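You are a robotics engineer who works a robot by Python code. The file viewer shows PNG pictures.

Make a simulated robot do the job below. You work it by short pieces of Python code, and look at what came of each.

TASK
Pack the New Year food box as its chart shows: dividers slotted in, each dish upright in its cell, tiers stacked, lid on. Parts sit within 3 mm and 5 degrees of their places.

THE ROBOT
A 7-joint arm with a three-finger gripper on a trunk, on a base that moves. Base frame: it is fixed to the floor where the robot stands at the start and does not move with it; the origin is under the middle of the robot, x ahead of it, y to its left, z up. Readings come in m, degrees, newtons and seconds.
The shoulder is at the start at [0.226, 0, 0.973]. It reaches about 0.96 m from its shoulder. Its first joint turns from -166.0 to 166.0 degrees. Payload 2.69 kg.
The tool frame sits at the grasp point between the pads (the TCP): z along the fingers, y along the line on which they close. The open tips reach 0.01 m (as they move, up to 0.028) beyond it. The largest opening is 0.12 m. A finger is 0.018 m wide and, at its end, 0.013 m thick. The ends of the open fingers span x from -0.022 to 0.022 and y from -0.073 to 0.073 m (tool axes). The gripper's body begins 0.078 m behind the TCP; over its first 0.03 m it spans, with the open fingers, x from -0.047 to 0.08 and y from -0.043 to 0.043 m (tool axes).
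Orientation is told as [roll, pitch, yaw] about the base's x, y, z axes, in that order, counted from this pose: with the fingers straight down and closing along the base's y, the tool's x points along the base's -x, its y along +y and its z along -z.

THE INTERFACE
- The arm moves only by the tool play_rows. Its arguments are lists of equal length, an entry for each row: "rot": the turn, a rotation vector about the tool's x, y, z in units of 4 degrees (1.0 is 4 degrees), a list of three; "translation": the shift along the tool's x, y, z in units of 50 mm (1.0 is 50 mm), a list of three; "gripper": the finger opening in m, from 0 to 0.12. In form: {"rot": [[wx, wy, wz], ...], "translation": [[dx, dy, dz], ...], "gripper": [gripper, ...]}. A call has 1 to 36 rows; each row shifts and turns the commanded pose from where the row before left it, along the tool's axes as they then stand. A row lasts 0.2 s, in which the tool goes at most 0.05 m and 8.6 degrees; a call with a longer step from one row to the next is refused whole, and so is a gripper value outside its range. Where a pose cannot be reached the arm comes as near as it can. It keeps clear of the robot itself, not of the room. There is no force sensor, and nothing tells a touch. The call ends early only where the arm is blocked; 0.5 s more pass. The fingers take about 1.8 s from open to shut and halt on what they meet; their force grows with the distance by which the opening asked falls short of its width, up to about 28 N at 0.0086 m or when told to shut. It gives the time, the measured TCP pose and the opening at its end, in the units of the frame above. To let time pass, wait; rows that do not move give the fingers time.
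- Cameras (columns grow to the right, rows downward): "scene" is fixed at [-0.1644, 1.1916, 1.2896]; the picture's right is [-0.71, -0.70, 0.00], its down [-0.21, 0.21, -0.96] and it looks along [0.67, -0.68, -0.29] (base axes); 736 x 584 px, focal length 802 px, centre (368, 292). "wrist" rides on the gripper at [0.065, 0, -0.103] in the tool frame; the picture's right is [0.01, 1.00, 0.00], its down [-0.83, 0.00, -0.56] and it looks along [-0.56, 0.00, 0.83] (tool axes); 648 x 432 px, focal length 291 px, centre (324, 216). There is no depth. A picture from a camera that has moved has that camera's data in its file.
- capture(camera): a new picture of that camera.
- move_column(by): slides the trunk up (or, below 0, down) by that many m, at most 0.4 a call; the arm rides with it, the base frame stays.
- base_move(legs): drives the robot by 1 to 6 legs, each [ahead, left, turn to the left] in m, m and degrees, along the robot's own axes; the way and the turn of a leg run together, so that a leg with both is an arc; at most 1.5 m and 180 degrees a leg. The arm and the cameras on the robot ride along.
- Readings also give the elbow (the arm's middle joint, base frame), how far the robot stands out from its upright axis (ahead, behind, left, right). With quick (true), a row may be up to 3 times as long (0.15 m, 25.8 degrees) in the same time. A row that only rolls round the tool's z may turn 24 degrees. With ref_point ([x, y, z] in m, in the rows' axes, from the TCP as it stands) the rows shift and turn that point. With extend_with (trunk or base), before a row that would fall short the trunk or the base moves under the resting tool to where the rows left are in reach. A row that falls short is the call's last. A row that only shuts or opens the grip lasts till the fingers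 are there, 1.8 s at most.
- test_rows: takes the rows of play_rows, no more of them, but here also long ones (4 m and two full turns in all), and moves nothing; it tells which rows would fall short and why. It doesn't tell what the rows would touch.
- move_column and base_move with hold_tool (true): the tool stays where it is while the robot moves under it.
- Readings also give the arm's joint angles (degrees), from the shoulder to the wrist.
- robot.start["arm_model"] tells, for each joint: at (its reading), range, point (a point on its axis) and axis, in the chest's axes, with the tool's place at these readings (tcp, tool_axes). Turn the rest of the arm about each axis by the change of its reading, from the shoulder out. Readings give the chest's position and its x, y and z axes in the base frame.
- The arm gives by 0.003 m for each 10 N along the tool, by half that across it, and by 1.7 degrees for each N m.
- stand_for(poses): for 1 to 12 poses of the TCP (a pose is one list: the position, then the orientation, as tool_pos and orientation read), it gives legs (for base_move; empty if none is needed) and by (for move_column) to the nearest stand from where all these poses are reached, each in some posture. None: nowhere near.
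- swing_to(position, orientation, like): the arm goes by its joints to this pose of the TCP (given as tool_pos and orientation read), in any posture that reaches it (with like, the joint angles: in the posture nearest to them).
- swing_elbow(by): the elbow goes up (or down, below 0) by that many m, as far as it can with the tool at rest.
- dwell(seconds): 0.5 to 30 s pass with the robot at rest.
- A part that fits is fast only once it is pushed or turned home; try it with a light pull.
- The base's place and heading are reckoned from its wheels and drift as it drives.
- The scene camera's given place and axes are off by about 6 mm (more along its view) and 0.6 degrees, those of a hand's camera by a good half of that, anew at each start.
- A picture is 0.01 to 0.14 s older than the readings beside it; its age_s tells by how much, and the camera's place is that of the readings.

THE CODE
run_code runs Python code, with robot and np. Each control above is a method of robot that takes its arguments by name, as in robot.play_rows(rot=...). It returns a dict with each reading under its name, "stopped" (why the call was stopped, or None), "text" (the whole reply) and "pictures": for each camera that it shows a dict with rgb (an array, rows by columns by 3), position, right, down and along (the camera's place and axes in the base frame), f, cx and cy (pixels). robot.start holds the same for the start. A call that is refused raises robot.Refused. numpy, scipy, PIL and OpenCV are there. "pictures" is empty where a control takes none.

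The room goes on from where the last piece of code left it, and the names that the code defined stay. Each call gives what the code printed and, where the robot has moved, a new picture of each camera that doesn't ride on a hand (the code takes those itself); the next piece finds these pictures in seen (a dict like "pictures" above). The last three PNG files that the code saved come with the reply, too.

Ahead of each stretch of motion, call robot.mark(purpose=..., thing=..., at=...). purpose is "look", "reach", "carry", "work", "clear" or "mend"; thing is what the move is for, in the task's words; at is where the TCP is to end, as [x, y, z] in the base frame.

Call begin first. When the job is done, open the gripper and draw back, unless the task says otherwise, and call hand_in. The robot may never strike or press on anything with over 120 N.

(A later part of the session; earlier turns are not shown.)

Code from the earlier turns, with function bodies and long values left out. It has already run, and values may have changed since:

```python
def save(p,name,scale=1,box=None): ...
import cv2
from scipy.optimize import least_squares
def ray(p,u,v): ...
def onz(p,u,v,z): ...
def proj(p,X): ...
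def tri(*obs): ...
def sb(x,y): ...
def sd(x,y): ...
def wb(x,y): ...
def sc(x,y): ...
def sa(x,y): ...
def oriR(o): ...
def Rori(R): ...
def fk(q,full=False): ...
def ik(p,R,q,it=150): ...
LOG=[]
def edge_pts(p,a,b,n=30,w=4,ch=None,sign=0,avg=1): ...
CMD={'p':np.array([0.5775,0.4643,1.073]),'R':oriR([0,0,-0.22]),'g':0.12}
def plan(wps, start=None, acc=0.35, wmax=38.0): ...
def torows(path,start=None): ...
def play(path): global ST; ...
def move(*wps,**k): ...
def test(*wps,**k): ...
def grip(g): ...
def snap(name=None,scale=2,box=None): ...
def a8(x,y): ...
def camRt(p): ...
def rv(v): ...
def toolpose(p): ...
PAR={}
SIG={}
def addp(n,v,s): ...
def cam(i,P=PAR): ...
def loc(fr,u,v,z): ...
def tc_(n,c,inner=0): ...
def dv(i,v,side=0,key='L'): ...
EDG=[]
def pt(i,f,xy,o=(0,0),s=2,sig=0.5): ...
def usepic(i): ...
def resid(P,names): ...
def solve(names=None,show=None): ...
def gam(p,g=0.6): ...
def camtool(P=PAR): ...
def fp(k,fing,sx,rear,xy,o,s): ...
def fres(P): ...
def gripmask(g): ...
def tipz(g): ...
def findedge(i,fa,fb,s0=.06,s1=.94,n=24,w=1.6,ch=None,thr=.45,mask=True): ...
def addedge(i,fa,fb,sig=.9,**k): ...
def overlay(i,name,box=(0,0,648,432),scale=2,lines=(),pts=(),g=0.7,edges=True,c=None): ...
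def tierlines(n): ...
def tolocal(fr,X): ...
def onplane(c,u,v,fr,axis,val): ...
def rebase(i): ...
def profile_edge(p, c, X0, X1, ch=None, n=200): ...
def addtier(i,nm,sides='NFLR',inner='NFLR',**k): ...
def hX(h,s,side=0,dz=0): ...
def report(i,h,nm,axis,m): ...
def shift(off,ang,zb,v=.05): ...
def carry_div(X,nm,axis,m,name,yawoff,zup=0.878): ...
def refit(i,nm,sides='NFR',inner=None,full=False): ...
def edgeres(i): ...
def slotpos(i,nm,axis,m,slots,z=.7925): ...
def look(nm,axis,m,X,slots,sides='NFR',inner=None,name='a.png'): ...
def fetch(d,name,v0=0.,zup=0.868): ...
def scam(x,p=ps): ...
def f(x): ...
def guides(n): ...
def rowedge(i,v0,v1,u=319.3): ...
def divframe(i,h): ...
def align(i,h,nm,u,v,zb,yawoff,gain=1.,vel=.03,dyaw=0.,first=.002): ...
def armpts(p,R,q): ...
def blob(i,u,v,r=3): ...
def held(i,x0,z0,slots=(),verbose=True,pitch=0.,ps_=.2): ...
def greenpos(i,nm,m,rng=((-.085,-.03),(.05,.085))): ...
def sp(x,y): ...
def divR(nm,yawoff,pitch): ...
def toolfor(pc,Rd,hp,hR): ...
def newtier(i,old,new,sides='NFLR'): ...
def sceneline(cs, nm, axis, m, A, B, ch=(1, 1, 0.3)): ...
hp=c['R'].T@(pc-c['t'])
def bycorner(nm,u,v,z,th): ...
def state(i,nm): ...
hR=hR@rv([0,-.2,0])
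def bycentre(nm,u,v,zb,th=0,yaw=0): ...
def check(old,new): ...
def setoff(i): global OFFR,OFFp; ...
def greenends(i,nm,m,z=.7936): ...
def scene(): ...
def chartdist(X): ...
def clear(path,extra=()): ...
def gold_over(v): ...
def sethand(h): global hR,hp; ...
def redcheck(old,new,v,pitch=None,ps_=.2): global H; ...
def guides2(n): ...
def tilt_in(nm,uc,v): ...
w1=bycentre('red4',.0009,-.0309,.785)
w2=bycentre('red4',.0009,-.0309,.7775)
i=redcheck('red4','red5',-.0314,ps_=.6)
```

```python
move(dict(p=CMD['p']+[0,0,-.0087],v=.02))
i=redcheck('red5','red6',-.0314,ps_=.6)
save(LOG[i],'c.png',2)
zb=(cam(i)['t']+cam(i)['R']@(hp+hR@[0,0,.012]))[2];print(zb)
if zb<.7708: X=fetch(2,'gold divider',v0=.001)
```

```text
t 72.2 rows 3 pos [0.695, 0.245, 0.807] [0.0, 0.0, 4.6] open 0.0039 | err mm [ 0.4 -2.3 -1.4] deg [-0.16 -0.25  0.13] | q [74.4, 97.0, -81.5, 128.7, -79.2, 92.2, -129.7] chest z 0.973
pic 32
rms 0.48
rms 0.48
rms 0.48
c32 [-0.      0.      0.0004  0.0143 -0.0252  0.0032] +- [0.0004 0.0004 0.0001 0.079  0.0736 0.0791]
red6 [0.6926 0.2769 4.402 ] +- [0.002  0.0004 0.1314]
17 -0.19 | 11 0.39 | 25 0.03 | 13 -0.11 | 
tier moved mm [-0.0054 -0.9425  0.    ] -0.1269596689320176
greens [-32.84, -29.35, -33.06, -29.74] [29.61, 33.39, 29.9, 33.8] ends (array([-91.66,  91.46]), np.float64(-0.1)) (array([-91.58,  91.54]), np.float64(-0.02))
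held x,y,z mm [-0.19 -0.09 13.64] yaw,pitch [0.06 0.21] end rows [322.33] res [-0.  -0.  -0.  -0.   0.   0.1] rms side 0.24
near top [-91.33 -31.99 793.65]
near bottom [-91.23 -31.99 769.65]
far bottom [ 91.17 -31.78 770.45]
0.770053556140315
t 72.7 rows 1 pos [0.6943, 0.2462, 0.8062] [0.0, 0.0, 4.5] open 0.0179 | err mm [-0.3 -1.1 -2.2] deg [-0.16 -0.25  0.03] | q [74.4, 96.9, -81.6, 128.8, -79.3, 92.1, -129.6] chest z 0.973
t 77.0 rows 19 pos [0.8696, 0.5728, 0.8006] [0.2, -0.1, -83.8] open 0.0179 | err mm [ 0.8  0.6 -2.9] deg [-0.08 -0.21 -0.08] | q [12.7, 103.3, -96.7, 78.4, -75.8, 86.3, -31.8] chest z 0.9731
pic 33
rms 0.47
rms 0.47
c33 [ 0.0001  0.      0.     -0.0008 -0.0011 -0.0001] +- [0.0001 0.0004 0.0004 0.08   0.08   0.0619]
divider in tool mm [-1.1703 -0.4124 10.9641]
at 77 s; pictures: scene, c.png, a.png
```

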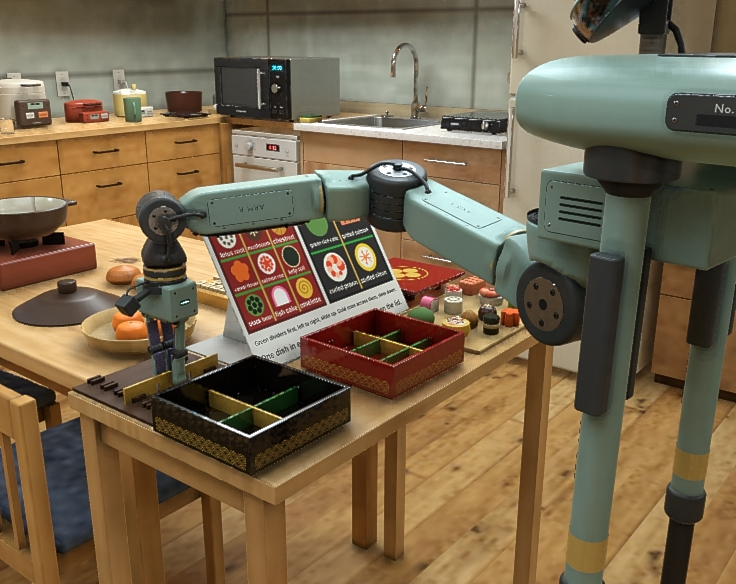

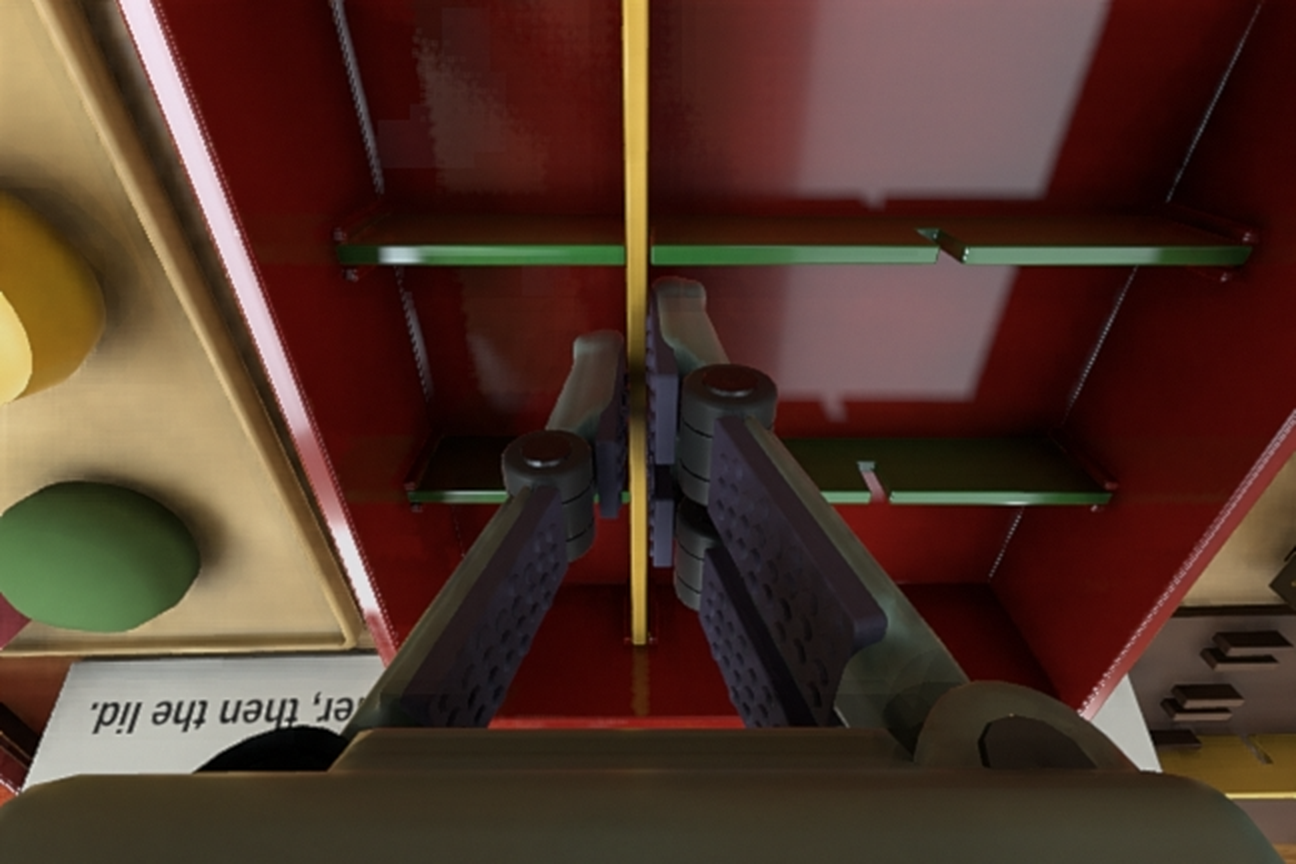

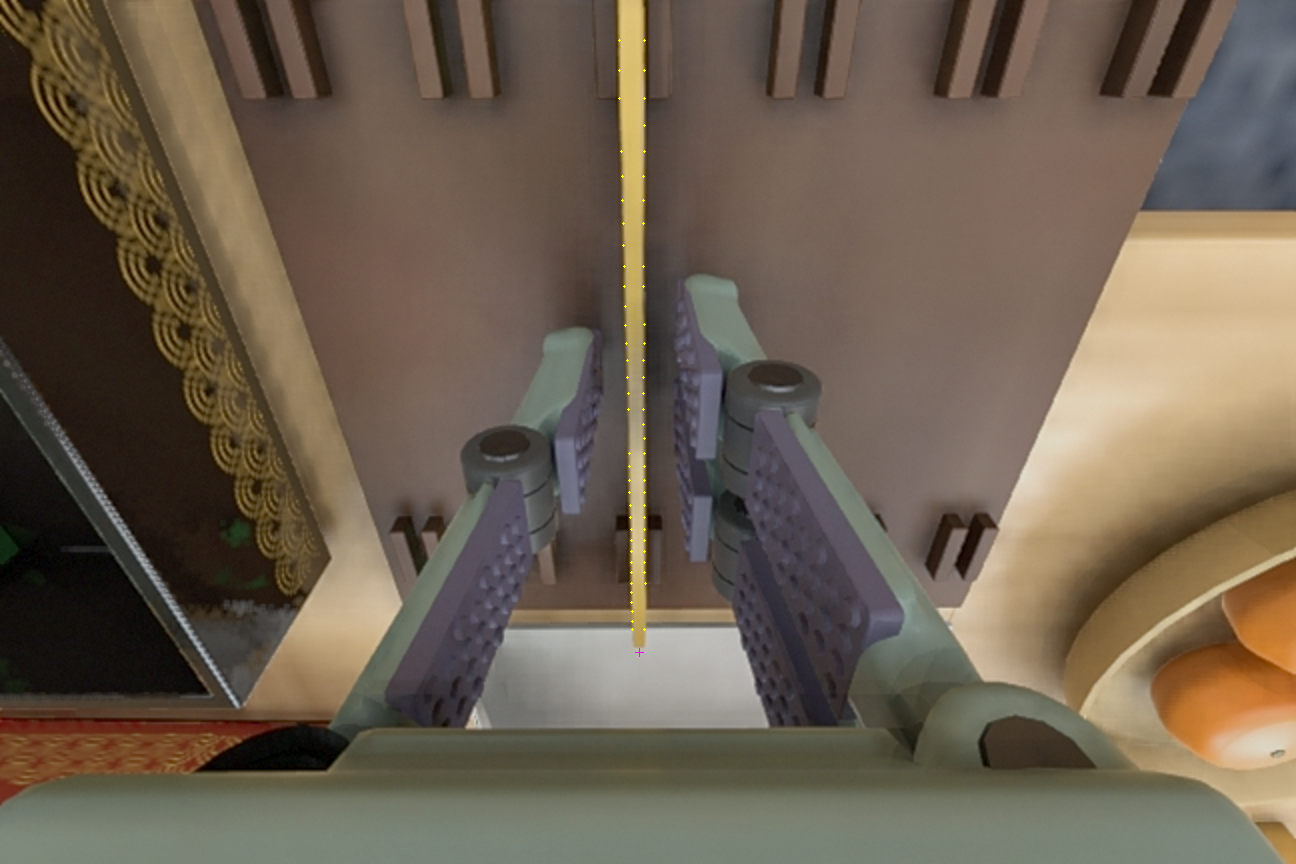

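```python
addp('board',[-.0175,.1925,-.102,.7656],[.003,.003,.003,.002])
def bd(k,v): return lambda P:loc(P['rack'],P['board'][k],P['board'][2] if v<0 else .1,P['board'][3])
for i in(2,3,8,13,18,27,33):
    addedge(i,bd(0,-1),bd(0,1),w=5,sig=1.,n=40);addedge(i,bd(0,-1),bd(1,-1),w=5,sig=1.,n=60)
    if i in(13,18,27,33): addedge(i,bd(1,-1),bd(1,1),w=5,sig=1.,n=40)
SIG['c33']=np.array([.0012]*3+[.1]*3)
solve(['board','c33']+['c%d'%i for i in(2,3,8,13,18,27)],show=['board','c33','c27'])
for i in(8,13,27,33): edgeres(i)
c=cam(33);X=c['R'].T@(dv(2,0)(PAR)-c['t']);print(X*1000);H=held(33,X[0],X[2])
overlay(33,'a.png',pts=[dv(2,-1)(PAR)])
```

```text
rms 0.47
board [-0.0159  0.191  -0.1049  0.764 ] +- [0.0001 0.0002 0.0003 0.0002]
c33 [ 0.0005 -0.003  -0.0011 -0.0288 -0.0507  0.004 ] +- [0.0001 0.0007 0.0005 0.1016 0.1058 0.0693]
c27 [-0.0003 -0.0001  0.     -0.0101  0.0033 -0.0038] +- [0.0001 0.0003 0.0002 0.0726 0.0706 0.0558]
29 0.34 | 30 -0.37 | 13 0.01 | 13 -0.26 | 21 0.11 | 22 -0.06 | 27 0.05 | 29 0.14 | 24 0.11 | 23 -0.17 | 11 0.12 | 12 -0.1 | 
27 0.16 | 26 0.06 | 17 0.1 | 17 -0.17 | 30 0.04 | 23 -0.3 | 13 0.2 | 13 -0.15 | 9 0.03 | 23 0.08 | 
17 0.14 | 17 -0.18 | 33 -0.07 | 32 0.13 | 17 0.01 | 14 -0.02 | 
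34 0.16 | 31 -0.09 | 6 -0.4 | 14 -0.09 | 
[ 1.8526 -0.4204  9.8367]
held x,y,z mm [ 2.83 -0.4  10.05] yaw,pitch [-0.17 -0.16] end rows [322.91] res [ 1.   1.6 -0.2  0.7 -0.1 -0.8] rms side 0.45
at 77 s; pictures: a.png
```

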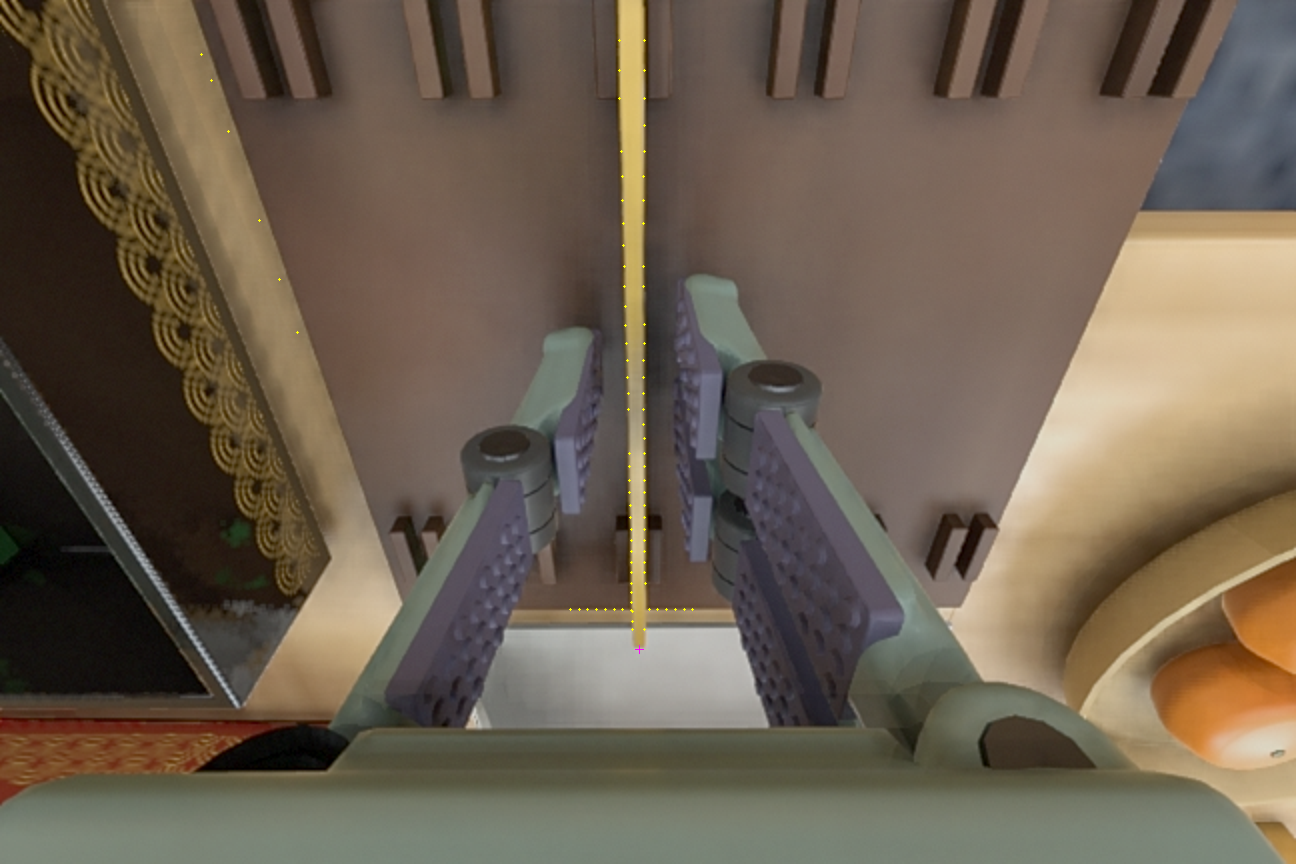

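```python
PAR['c33']=np.array([0.0005,0,.0015,0,0,0]);SIG['c33']=np.array([.002]*3+[.1]*3)
for w_ in(9,3):
    EDG[:]=[e for e in EDG if e[0]!=33]
    for sd_ in(-1,1): addedge(33,dv(2,-1,sd_),dv(2,1,sd_),w=2,sig=1.3,n=40)
    addedge(33,bd(0,-1),bd(0,1),w=w_,sig=1.,n=40);addedge(33,bd(0,-1),bd(1,-1),w=5,sig=1.,n=60);addedge(33,bd(1,-1),bd(1,1),w=w_,sig=1.,n=40)
    solve(['c33'])
edgeres(33)
c=cam(33);X=c['R'].T@(dv(2,0)(PAR)-c['t']);print(X*1000);H=held(33,X[0],X[2])
overlay(33,'a.png',pts=[dv(2,-1)(PAR)])
```

```text
rms 0.47
c33 [-0.0002  0.0022  0.0033  0.0201 -0.6393 -0.0041] +- [0.0001 0.0004 0.0001 0.0866 0.0612 0.061 ]
rms 0.47
c33 [-0.0002  0.0022  0.0033  0.025  -0.6445 -0.0093] +- [0.0001 0.0004 0.0001 0.0904 0.0618 0.0616]
36 0.06 | 32 0.15 | 29 -0.08 | 14 0.04 | 22 -0.12 | 
[-3.3498 -0.5186 14.2486]
held x,y,z mm [-2.86 -0.45 14.39] yaw,pitch [-0.19 -0.1 ] end rows [322.97] res [ 0.6  0.8 -0.2  0.5 -0.1 -0.5] rms side 0.38
at 77 s; pictures: a.png
```

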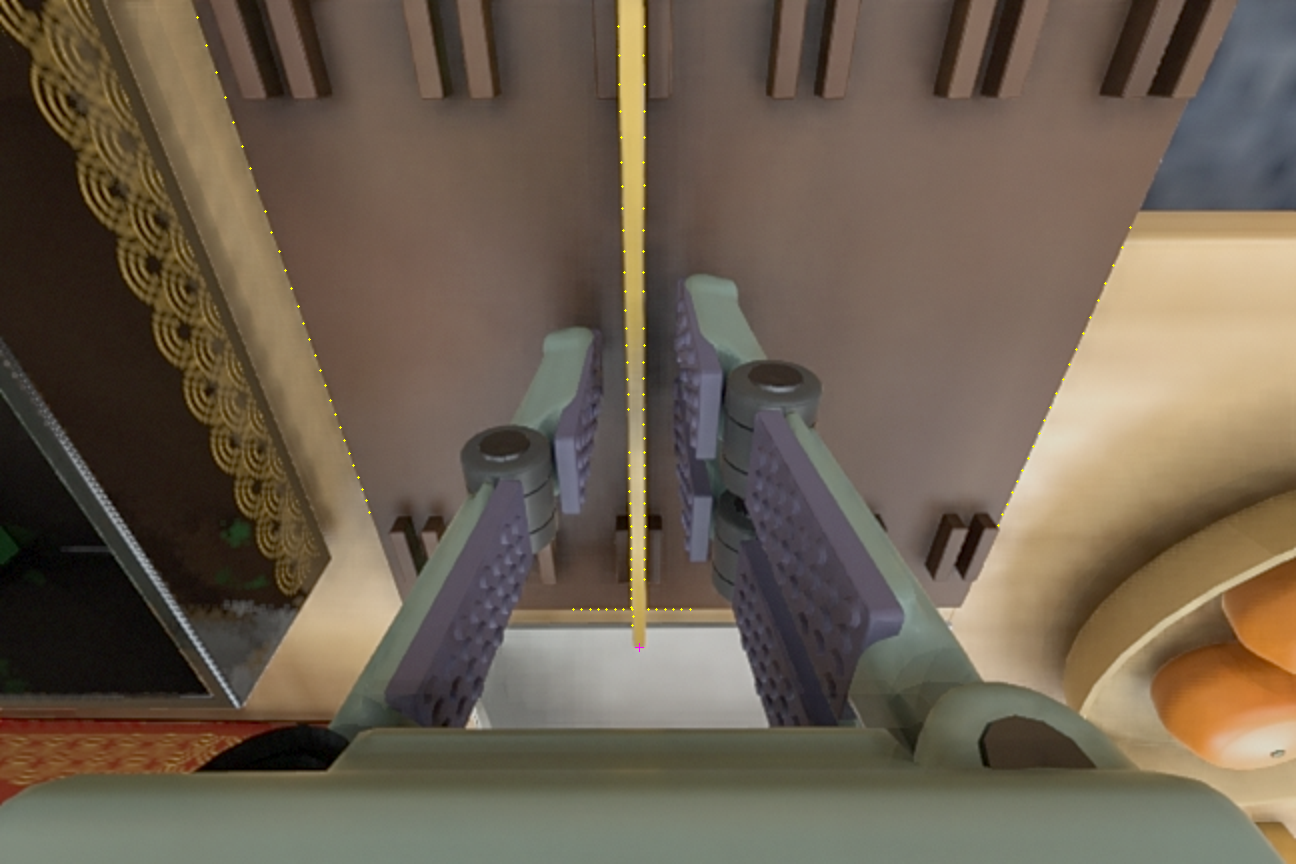

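```python
EDG[:]=[e for e in EDG if not(e[1].__closure__ and 'k' in e[1].__code__.co_freevars and 'v' in e[1].__code__.co_freevars and len(e[1].__code__.co_freevars)==2)]
solve(['c%d'%i for i in(2,3,8,13,18,27)],show=['c27'])
g1=cv2.cvtColor(np.asarray(LOG[27]['rgb']).astype(np.uint8),cv2.COLOR_RGB2GRAY);g2=cv2.cvtColor(np.asarray(LOG[33]['rgb']).astype(np.uint8),cv2.COLOR_RGB2GRAY)
g1=cv2.normalize(g1,None,0,255,cv2.NORM_MINMAX);g2=cv2.normalize(g2,None,0,255,cv2.NORM_MINMAX)
P1=np.array([(252,93),(302,93),(772,96),(822,96),(848,96),(965,97),(1020,98),(412,512),(618,514),(660,514)],np.float32)/2
P2=np.array([(241,97),(290,97),(767,98),(817,98),(843,98),(965,97),(1020,97),(410,516),(616,517),(660,517)],np.float32)/2
Q,st_,er=cv2.calcOpticalFlowPyrLK(g1,g2,P1-.5,(P2-.5).copy(),winSize=(11,11),maxLevel=0,flags=cv2.OPTFLOW_USE_INITIAL_FLOW);Q=Q+.5;print((Q-P1).round(2).tolist())
rk=PAR['rack'];Xs=[]
for u in P1:
    q=onplane(cam(27),*u,rk,2,.7735);Xs.append(loc(rk,q[0]-PAR['pitch'][0],q[1],q[2]))
Xs=np.array(Xs)
def f(x):
    P=dict(PAR);P['c33']=x;return np.r_[(proj(cam(33,P),Xs)-Q).ravel()/.4,x/np.array([.0015]*3+[.09]*3)]
s=least_squares(f,np.zeros(6),x_scale=[.001]*3+[.1]*3,loss='soft_l1');PAR['c33']=s.x;print(s.x,s.fun.round(1))
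EDG[:]=[e for e in EDG if e[0]!=33]
c=cam(33);X=c['R'].T@(dv(2,0)(PAR)-c['t']);print(X*1000);H=held(33,X[0],X[2])
```

```text
rms 0.48
c27 [-0.0003 -0.     -0.     -0.0005  0.0033 -0.0013] +- [0.0001 0.0004 0.0003 0.0794 0.0795 0.0587]
[[57.18000030517578, -16.81999969482422], [-3.6500000953674316, 2.5899999141693115], [-1.7400000095367432, -0.10999999940395355], [-1.690000057220459, -0.5899999737739563], [-2.559999942779541, 0.18000000715255737], [-0.8700000047683716, 0.9100000262260437], [25.600000381469727, -4.329999923706055], [-1.4600000381469727, 2.7200000286102295], [-0.15000000596046448, 3.140000104904175], [0.12999999523162842, 2.559999942779541]]
[ 0.0001 -0.0008  0.0013  0.2588  0.0874 -0.054 ] [-153.1   47.8   -0.4   -1.3    0.5    0.8    0.9    1.5    3.4   -0.7    0.4   -3.6  -65.2    8.9    1.2    0.2   -0.3   -3.    -0.7   -2.1    0.
   -0.5    0.9    2.9    1.    -0.6]
[-0.4017 -0.2369 12.2993]
held x,y,z mm [-0.03 -0.43 12.41] yaw,pitch [-0.18 -0.08] end rows [322.95] res [ 0.5  0.6 -0.2  0.4 -0.1 -0.4] rms side 0.4
at 77 s; pictures: none, as the robot has not moved
```

```python
H=np.array([-.0001,0,.0123,0,0]);RED0=PAR['red'].copy()
pa,tg=gold_over(.0314)
grip(0.0)
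robot.mark(purpose='carry',thing='gold divider',at=[tg[0],tg[1],0.806])
play(pa)
i=redcheck('red5','red7',.0314)
overlay(i,'b.png',box=(170,80,370,330),scale=5,g=.7,pts=[loc(PAR['red7'],m+a,s+e,.7936) for m in(-.0307,.0324) for s in(-.031,.0318) for e in(-.0026,.0026) for a in(-.002,.002)])
```

```text
chart clearance hand 0.027 forearm axis 0.133 q [  66.  104.  -76.  126.  -68.   94. -122.]
t 77.7 rows 1 pos [0.8696, 0.5728, 0.8006] [0.2, -0.1, -83.8] open 0.0038 | err mm [ 0.8  0.6 -2.9] deg [-0.08 -0.21 -0.08] | q [12.7, 103.3, -96.7, 78.4, -75.8, 86.3, -31.8] chest z 0.9731
t 81.7 rows 18 pos [0.6905, 0.3078, 0.8622] [0.2, 2.0, 4.3] open 0.0038 | err mm [-0.4 -1.8 -0.7] deg [ 0.21 -0.18 -0.19] | q [64.7, 101.1, -74.1, 126.2, -69.8, 96.7, -120.3] chest z 0.9715
pic 34
rms 0.48
rms 0.48
rms 0.48
c34 [ 0.      0.      0.     -0.0163 -0.008  -0.003 ] +- [0.0004 0.0004 0.0001 0.0764 0.0702 0.0791]
red7 [0.6924 0.2778 4.6545] +- [0.0005 0.0004 0.1181]
13 0.16 | 8 -0.26 | 31 -0.0 | 24 -0.02 | 28 -0.69 | 26 0.74 | 
tier moved mm [-0.1975 -0.073   0.    ] 0.12562234507291858
greens [-32.9, -29.05, -32.55, -29.11] [29.9, 33.81, 30.56, 34.07] ends (array([-91.38,  90.98]), np.float64(-0.2)) (array([-91.14,  90.9 ]), np.float64(-0.12))
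held x,y,z mm [-0.22  0.04 12.26] yaw,pitch [0.03 0.03] end rows [323.92] res [-0.2 -0.2  0.  -0.1  0.   0.1] rms side 0.88
near top [-90.29  31.28 853.08]
near bottom [-91.08  31.35 829.09]
far bottom [ 91.21  30.03 823.05]
at 82 s; pictures: scene, a.png, b.png
```

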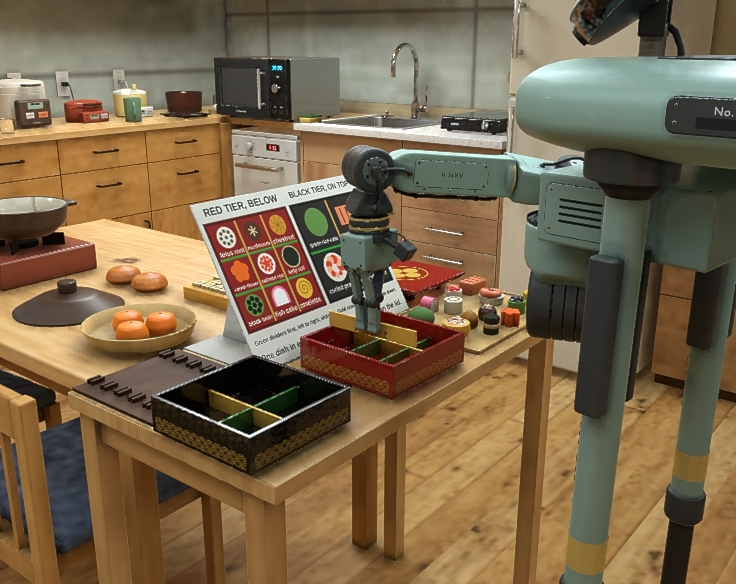

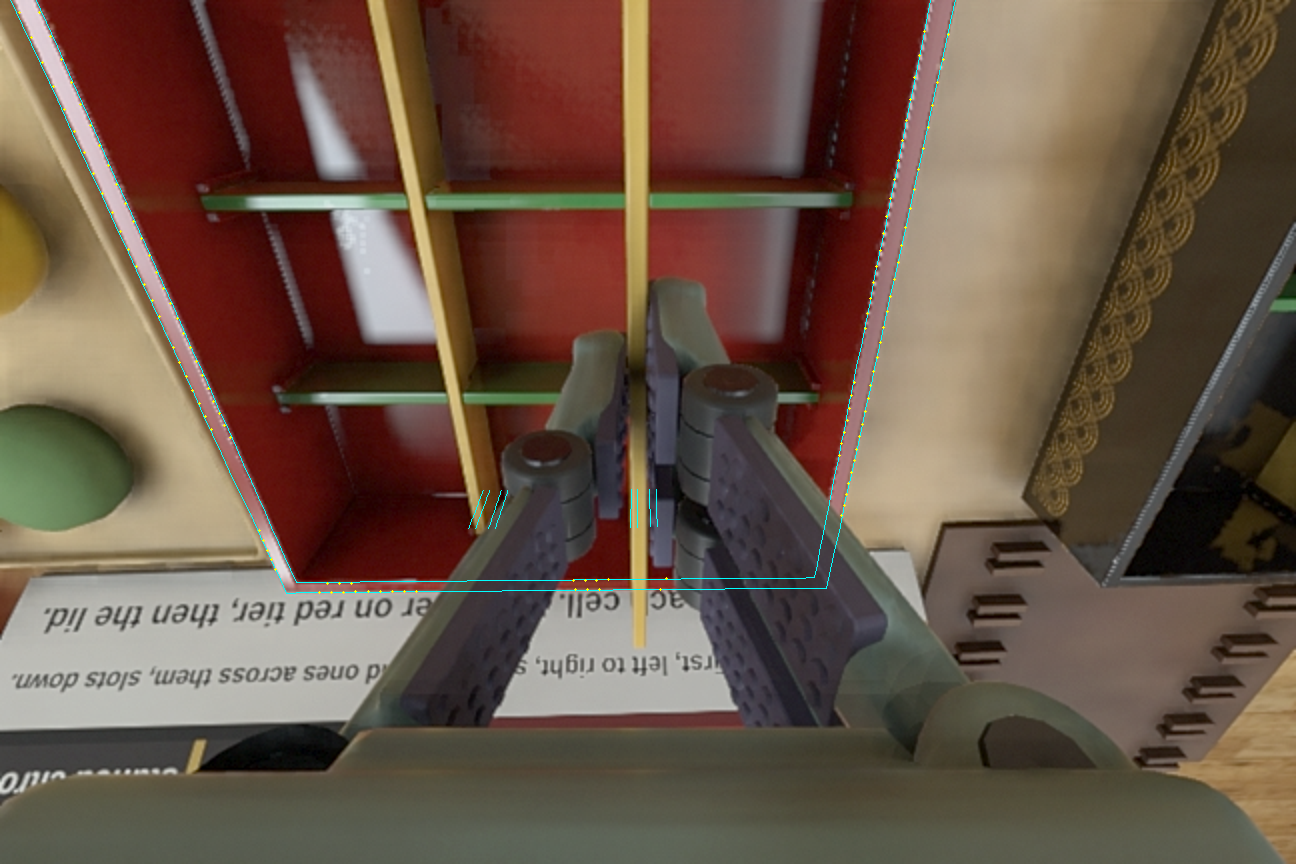

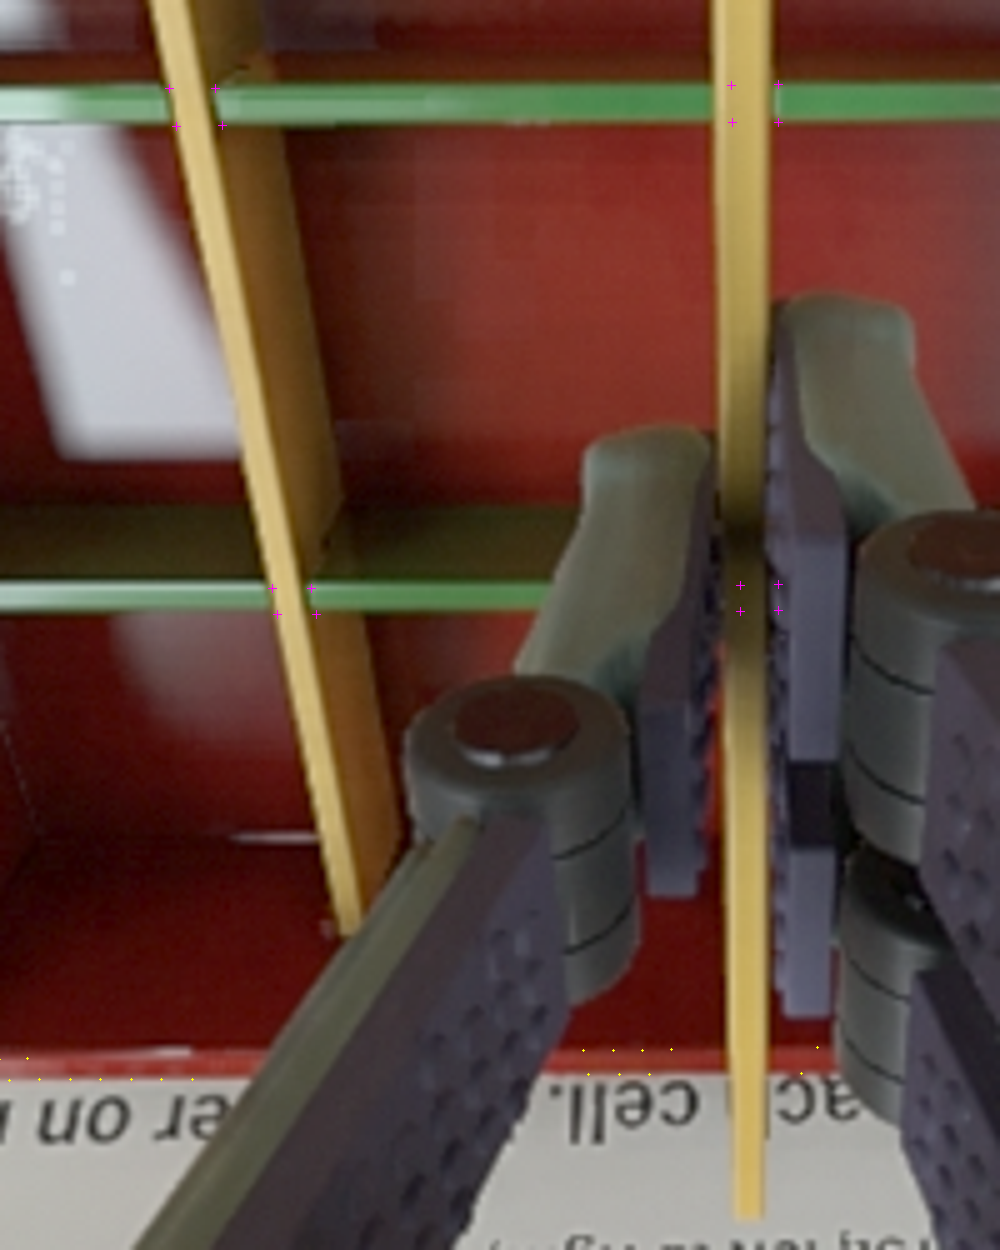

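```python
def goldpos(i,nm,m=-.0314):
    c=cam(i);o=[]
    for sd_ in(-1,1):
        E=findedge(i,lambda P:loc(P[nm],-.06,m+sd_*.002,.7936),lambda P:loc(P[nm],.085,m+sd_*.002,.7936),w=2,n=50)
        Q=np.array([onplane(c,*e,PAR[nm],2,.7936) for e in E]);k=np.polyfit(Q[:,0],Q[:,1],1);o.append((k[1]*1000,np.degrees(k[0]),len(E)))
    print('placed gold',np.round(o,2).tolist());return np.mean(o,0)
gp=goldpos(34,'red7')
vt=np.clip(gp[0]+62.85,31.1,31.8)/1000;print(vt)
PAR['red7'][2]+=np.clip(gp[1],-.25,.25)*.5
tilt_in('red7',.0006,vt)
i=redcheck('red7','red8',.0314,ps_=.6);gp=goldpos(i,'red8')
overlay(i,'b.png',box=(150,80,370,330),scale=5,g=.7,pts=[loc(PAR['red8'],m+a,s+e,.7936) for m in(-.0307,.0324) for s in(-.0314,.0314) for e in(-.0026,.0026) for a in(-.002,.002)])
```

```text
placed gold [[-33.68, -0.2, 47.0], [-30.01, -0.14, 50.0]]
0.031100000000000003
t 83.8 rows 9 pos [0.6912, 0.3093, 0.832] [0.0, 0.1, 4.8] open 0.0038 | err mm [ 1.  -0.7 -1.3] deg [ 0.19 -0.19 -0.02] | q [65.3, 99.1, -77.6, 129.1, -75.0, 93.8, -119.7] chest z 0.9714
pic 35
rms 0.48
rms 0.48
rms 0.48
c35 [-0.      0.      0.0001  0.0087 -0.0165  0.0056] +- [0.0004 0.0004 0.0001 0.0724 0.0685 0.0793]
red8 [0.6934 0.2777 4.3074] +- [0.0005 0.0004 0.1188]
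12 0.06 | 16 -0.07 | 28 -0.21 | 18 0.41 | 23 -0.52 | 22 0.53 | 
tier moved mm [ 0.9629 -0.1643  0.    ] -0.26329111312781084
greens [-33.05, -29.22, -32.92, -29.3] [29.63, 33.41, 30.24, 33.9] ends (array([-91.38,  91.18]), np.float64(-0.1)) (array([-91.3 ,  91.14]), np.float64(-0.08))
held x,y,z mm [-0.29 -0.01 12.23] yaw,pitch [0.06 0.2 ] end rows [324.37] res [-0.1 -0.1 -0.  -0.1  0.   0.3] rms side 0.28
near top [-91.18  30.75 819.54]
near bottom [-91.13  30.73 795.54]
far bottom [ 91.26  32.03 795.85]
placed gold [[-33.58, -0.07, 47.0], [-29.92, -0.01, 48.0]]
at 84 s; pictures: scene, a.png, b.png
```

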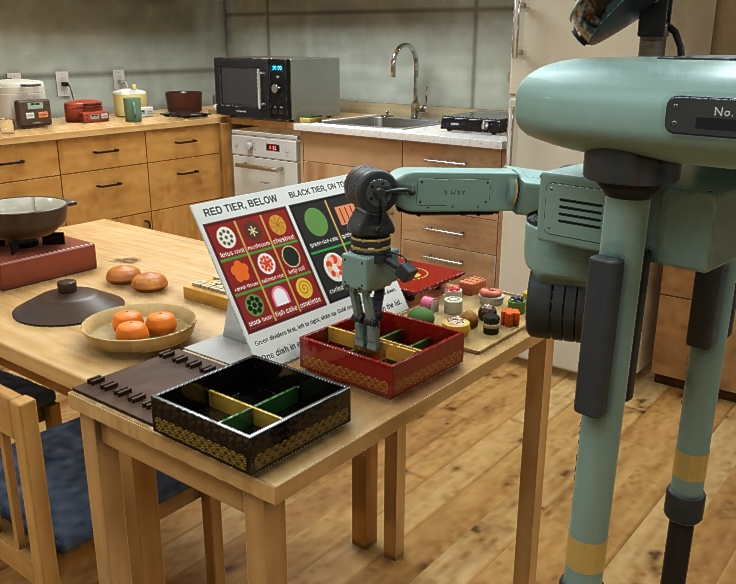

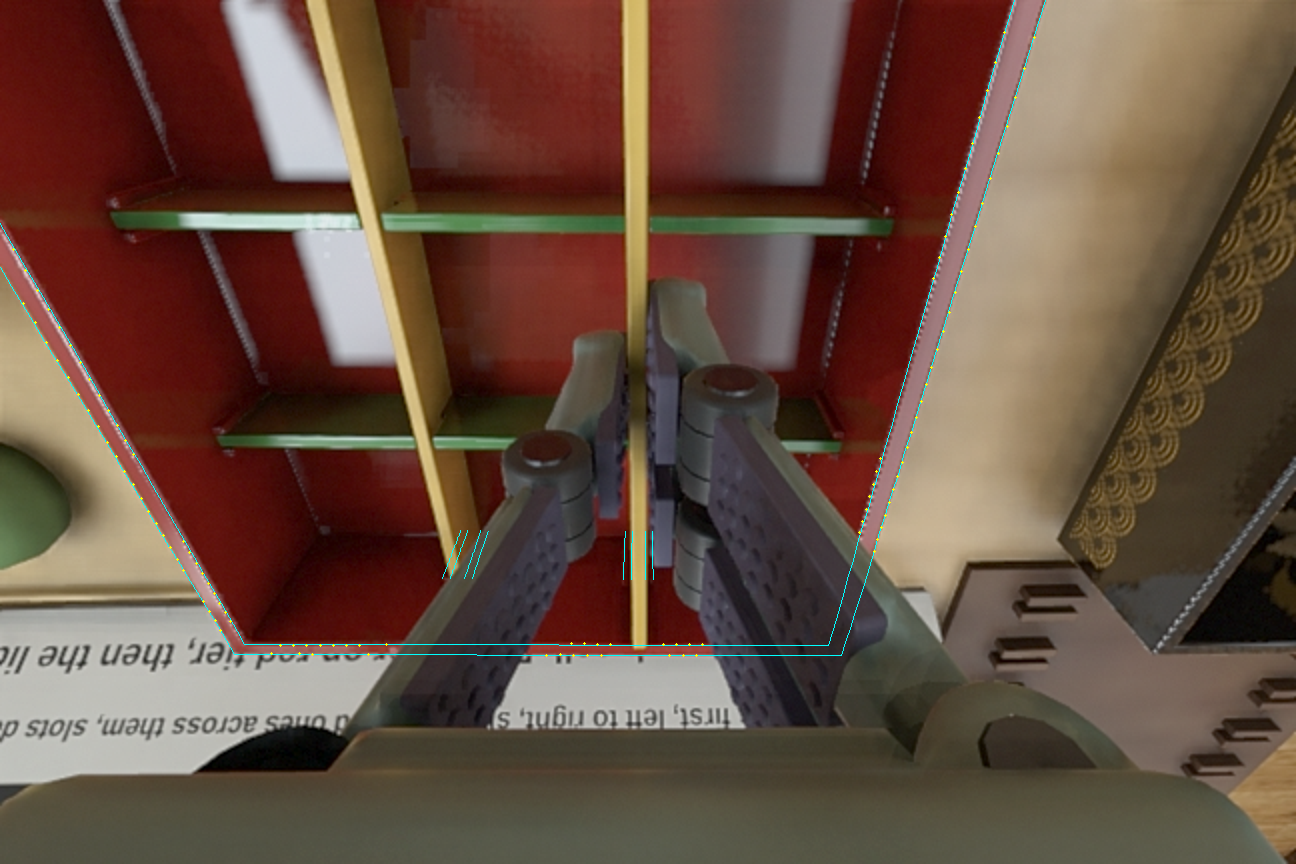

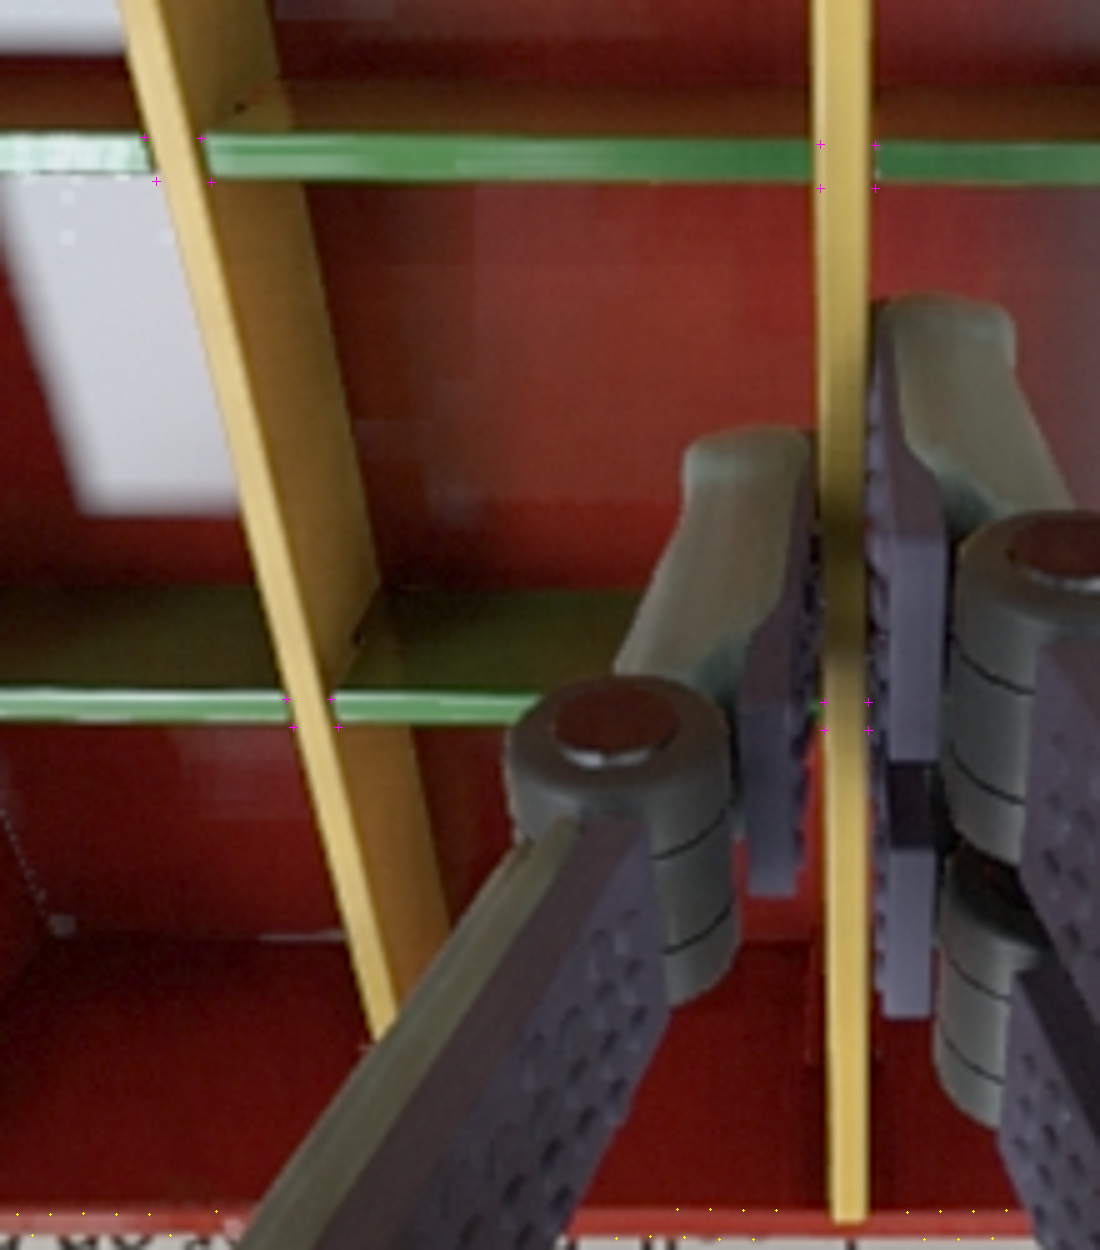

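```python
w1=bycentre('red8',.0004,.0313,.7952);w2=bycentre('red8',.0004,.0313,.7875)
move(dict(**w1,v=.006,r=.0003),dict(**w2,v=.015),wmax=1.5)
i=redcheck('red8','red9',.0314,ps_=.6);gp=goldpos(i,'red9')
```

```text
t 85.1 rows 5 pos [0.691, 0.3095, 0.8256] [0.0, 0.1, 4.7] open 0.0038 | err mm [ 0.4 -0.5  0.5] deg [ 0.16 -0.29  0.28] | q [65.3, 98.6, -78.6, 129.5, -76.0, 93.3, -119.5] chest z 0.9714
pic 36
rms 0.48
rms 0.48
rms 0.48
c36 [-0.     -0.     -0.0007 -0.0426  0.0016  0.002 ] +- [0.0004 0.0004 0.0001 0.0788 0.0684 0.079 ]
red9 [0.6935 0.2777 4.2259] +- [0.0005 0.0004 0.121 ]
15 -0.21 | 16 0.19 | 28 -0.3 | 16 0.46 | 21 -0.46 | 19 0.56 | 
tier moved mm [0.127  0.0694 0.    ] -0.0814609123137533
greens [-32.93, -29.06, -33.11, -29.52] [30.03, 33.79, 29.9, 33.86] ends (array([-91.42,  91.26]), np.float64(-0.08)) (array([-91.34,  91.34]), np.float64(0.0))
held x,y,z mm [-0.3  -0.03 12.23] yaw,pitch [0.12 0.21] end rows [324.35] res [-0.  -0.  -0.  -0.   0.1  0. ] rms side 0.28
near top [-91.    31.02 812.19]
near bottom [-90.95  30.98 788.19]
far bottom [ 91.45  31.96 788.59]
placed gold [[-33.55, -0.01, 49.0], [-29.9, 0.09, 46.0]]
at 85 s; pictures: scene, a.png
```

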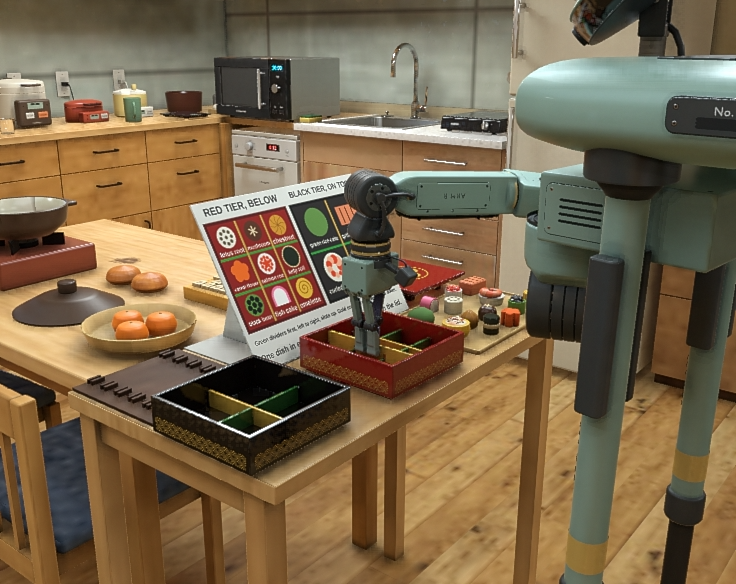

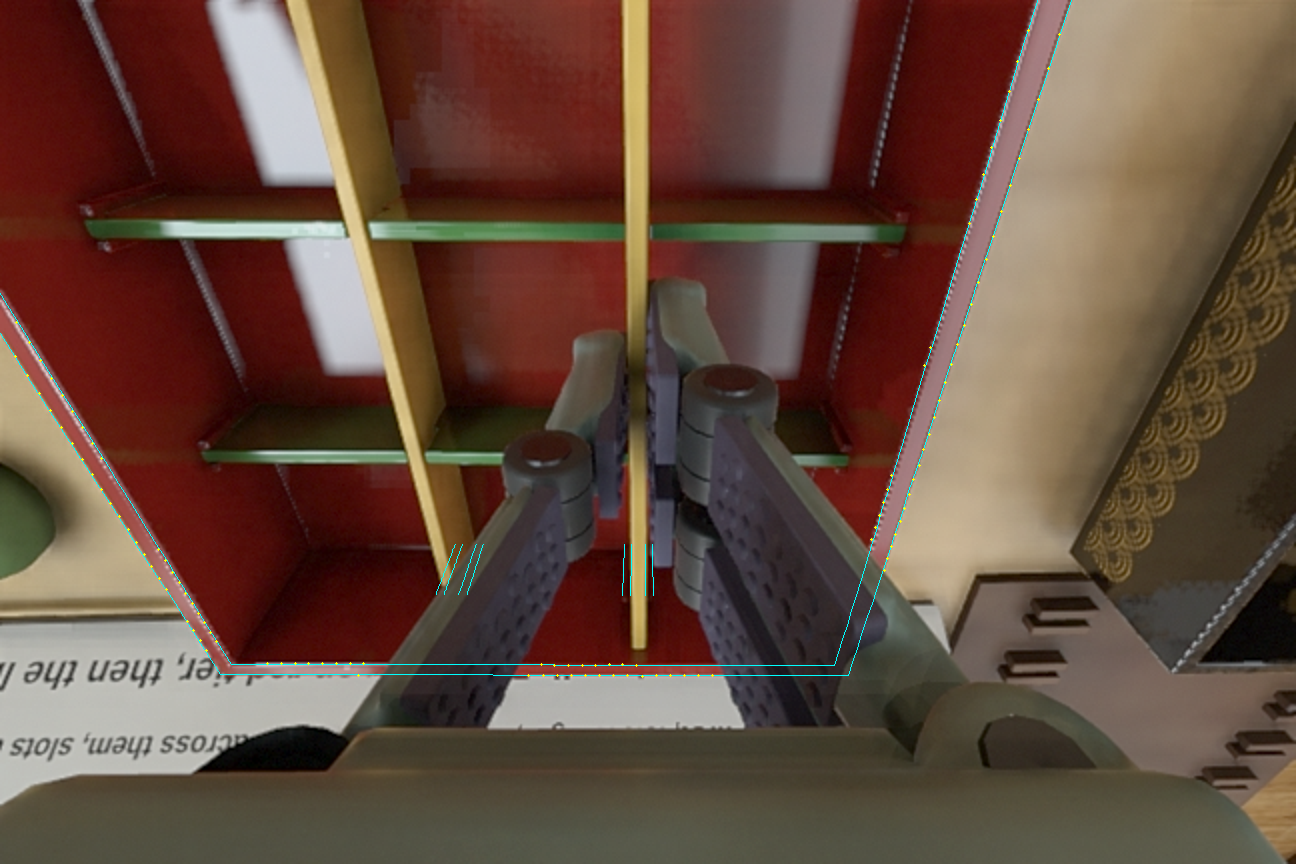

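```python
move(dict(p=CMD['p']+[0,-.0001,-.011],v=.018))
i=redcheck('red9','red10',.0314,ps_=.6)
def zbot(i): return (cam(i)['t']+cam(i)['R']@(hp+hR@[0,0,.012]))[2]
zb=zbot(i);print(zb)
if zb<.7790 and abs(H[4])<.6:
    move(dict(p=CMD['p']+[0,0,.7692-zb],v=.02))
    i=redcheck('red10','red11',.0314,ps_=.6);print(zbot(i))
```

```text
t 86.3 rows 4 pos [0.6917, 0.3091, 0.8129] [0.0, 0.2, 4.7] open 0.0038 | err mm [ 1.1 -0.8 -1.2] deg [ 0.16 -0.19  0.28] | q [65.3, 97.8, -80.3, 129.9, -77.6, 92.5, -119.3] chest z 0.9714
pic 37
rms 0.47
rms 0.47
rms 0.48
c37 [-0.     -0.      0.0005 -0.023  -0.0615 -0.0027] +- [0.0004 0.0004 0.0001 0.0712 0.0795 0.0791]
red10 [0.6935 0.2779 4.3308] +- [0.0005 0.0004 0.1264]
22 0.38 | 17 -0.48 | 27 -0.34 | 15 0.74 | 18 -0.6 | 16 0.59 | 
tier moved mm [0.0655 0.1339 0.    ] 0.10489130833768368
greens [-32.85, -29.17, -32.89, -29.26] [29.68, 33.46, 29.91, 33.47] ends (array([-91.34,  91.22]), np.float64(-0.06)) (array([-91.1 ,  91.34]), np.float64(0.12))
held x,y,z mm [-0.31 -0.04 12.23] yaw,pitch [0.14 0.24] end rows [324.46] res [-0.  -0.  -0.  -0.   0.1  0.1] rms side 0.28
near top [-91.14  31.05 800.18]
near bottom [-91.1   31.03 776.18]
far bottom [ 91.3   31.75 776.44]
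0.776309052074999
t 87.1 rows 3 pos [0.6919, 0.3094, 0.8064] [0.1, 0.0, 4.6] open 0.0038 | err mm [ 1.3 -0.5 -0.6] deg [ 0.27 -0.38  0.18] | q [65.3, 97.4, -81.1, 130.4, -78.5, 92.0, -118.9] chest z 0.9715
pic 38
rms 0.48
rms 0.48
rms 0.48
c38 [-0.      0.      0.0002 -0.0481 -0.0479 -0.0011] +- [0.0004 0.0004 0.0001 0.0868 0.0788 0.0791]
red11 [0.6935 0.2777 4.3728] +- [0.002  0.0004 0.1395]
26 -0.39 | 15 0.78 | 14 -0.69 | 15 0.55 | 
tier moved mm [ 0.     -0.1406  0.    ] 0.04198202929721884
greens [-28.82, -28.79] [30.17, 33.85, 30.63, 34.2] ends (array([-91.18,  91.14]), np.float64(-0.02)) (array([-91.3 ,  91.38]), np.float64(0.04))
held x,y,z mm [-0.33 -0.06 12.22] yaw,pitch [0.16 0.27] end rows [324.55] res [-0.  -0.  -0.  -0.   0.1  0.1] rms side 0.27
near top [-91.23  31.63 793.92]
near bottom [-91.09  31.61 769.92]
far bottom [ 91.31  31.72 770.99]
0.7704562462794264
at 87 s; pictures: scene, a.png
```

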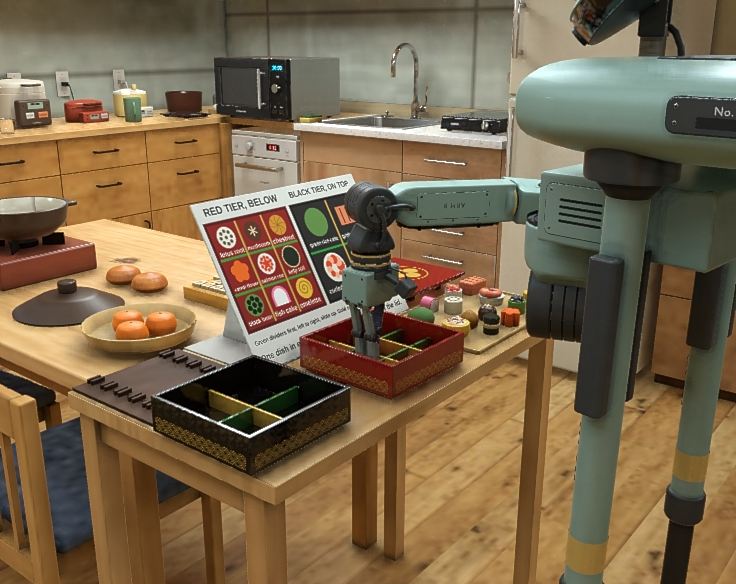

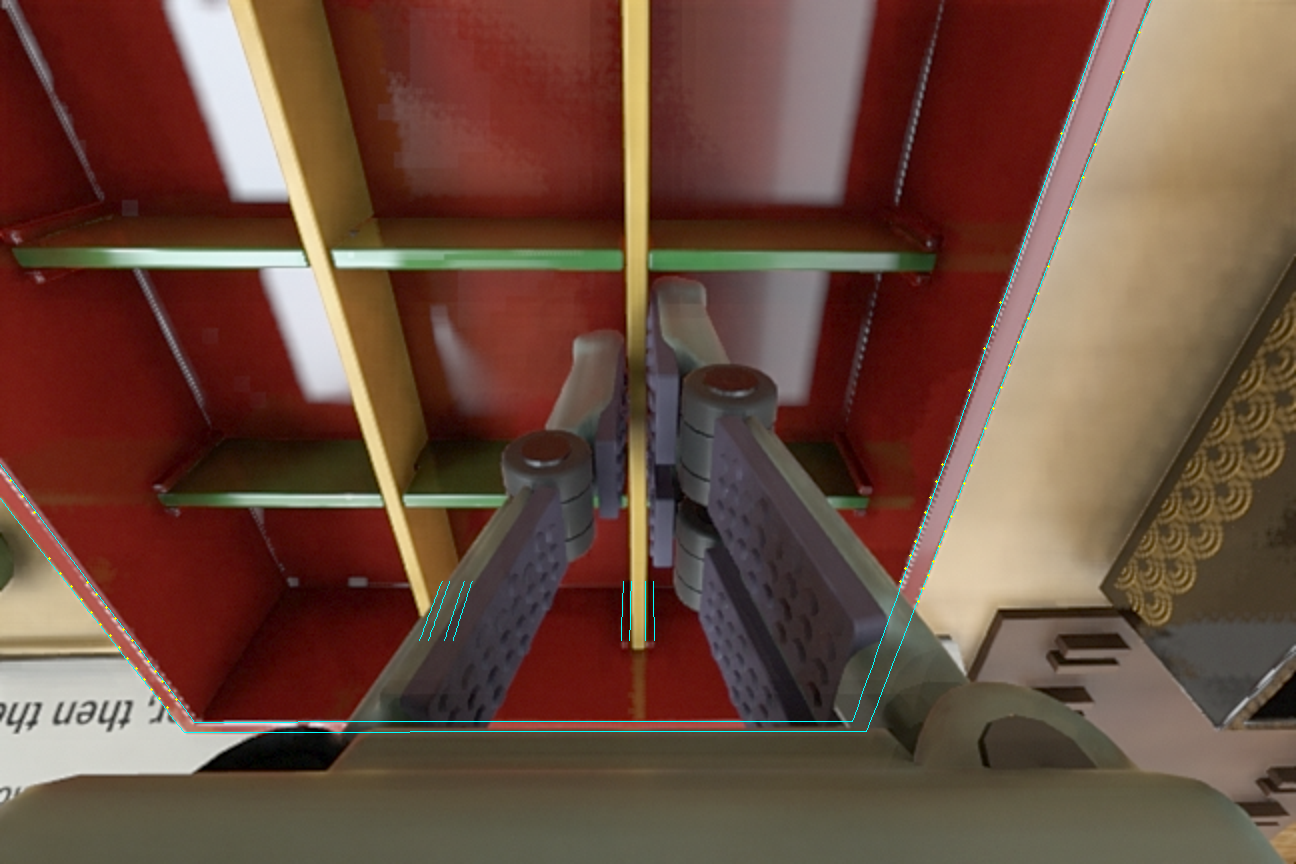

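```python
p0=CMD['p'].copy()
robot.mark(purpose='clear',thing='gold divider',at=[p0[0],p0[1],.88])
grip(0.018)
robot.mark(purpose='reach',thing='stuffed citron',at=[.685,.09,.815])
move(dict(p=[p0[0],p0[1],.875],v=.12,r=.03),dict(p=[.675,.17,.93],o=[0,0,-45],g=.06,v=.2))
snap('a.png')
move(dict(p=[.683,.09,.90],o=[0,0,-84],g=.07,v=.2))
snap('b.png')
```

```text
t 87.7 rows 1 pos [0.6918, 0.3099, 0.8059] [0.1, 0.1, 4.6] open 0.018 | err mm [ 1.2  0.  -1.1] deg [ 0.26 -0.28  0.18] | q [65.3, 97.4, -81.1, 130.4, -78.6, 91.9, -118.9] chest z 0.9715
t 90.8 rows 11 pos [0.6747, 0.1698, 0.9285] [0.4, 0.1, -44.7] open 0.0597 | err mm [-0.3 -0.2 -1.5] deg [ 0.35 -0.21  0.3 ] | q [86.5, 106.1, -67.3, 120.9, -64.0, 99.7, -95.4] chest z 0.9724
pic 39
t 92.5 rows 7 pos [0.685, 0.0886, 0.8983] [-0.1, 0.0, -83.9] open 0.0699 | err mm [ 2.  -1.4 -1.7] deg [-0.01  0.1   0.1 ] | q [92.9, 107.8, -75.7, 115.1, -67.7, 94.7, -70.8] chest z 0.9726
pic 40
at 93 s; pictures: scene, a.png, b.png
```

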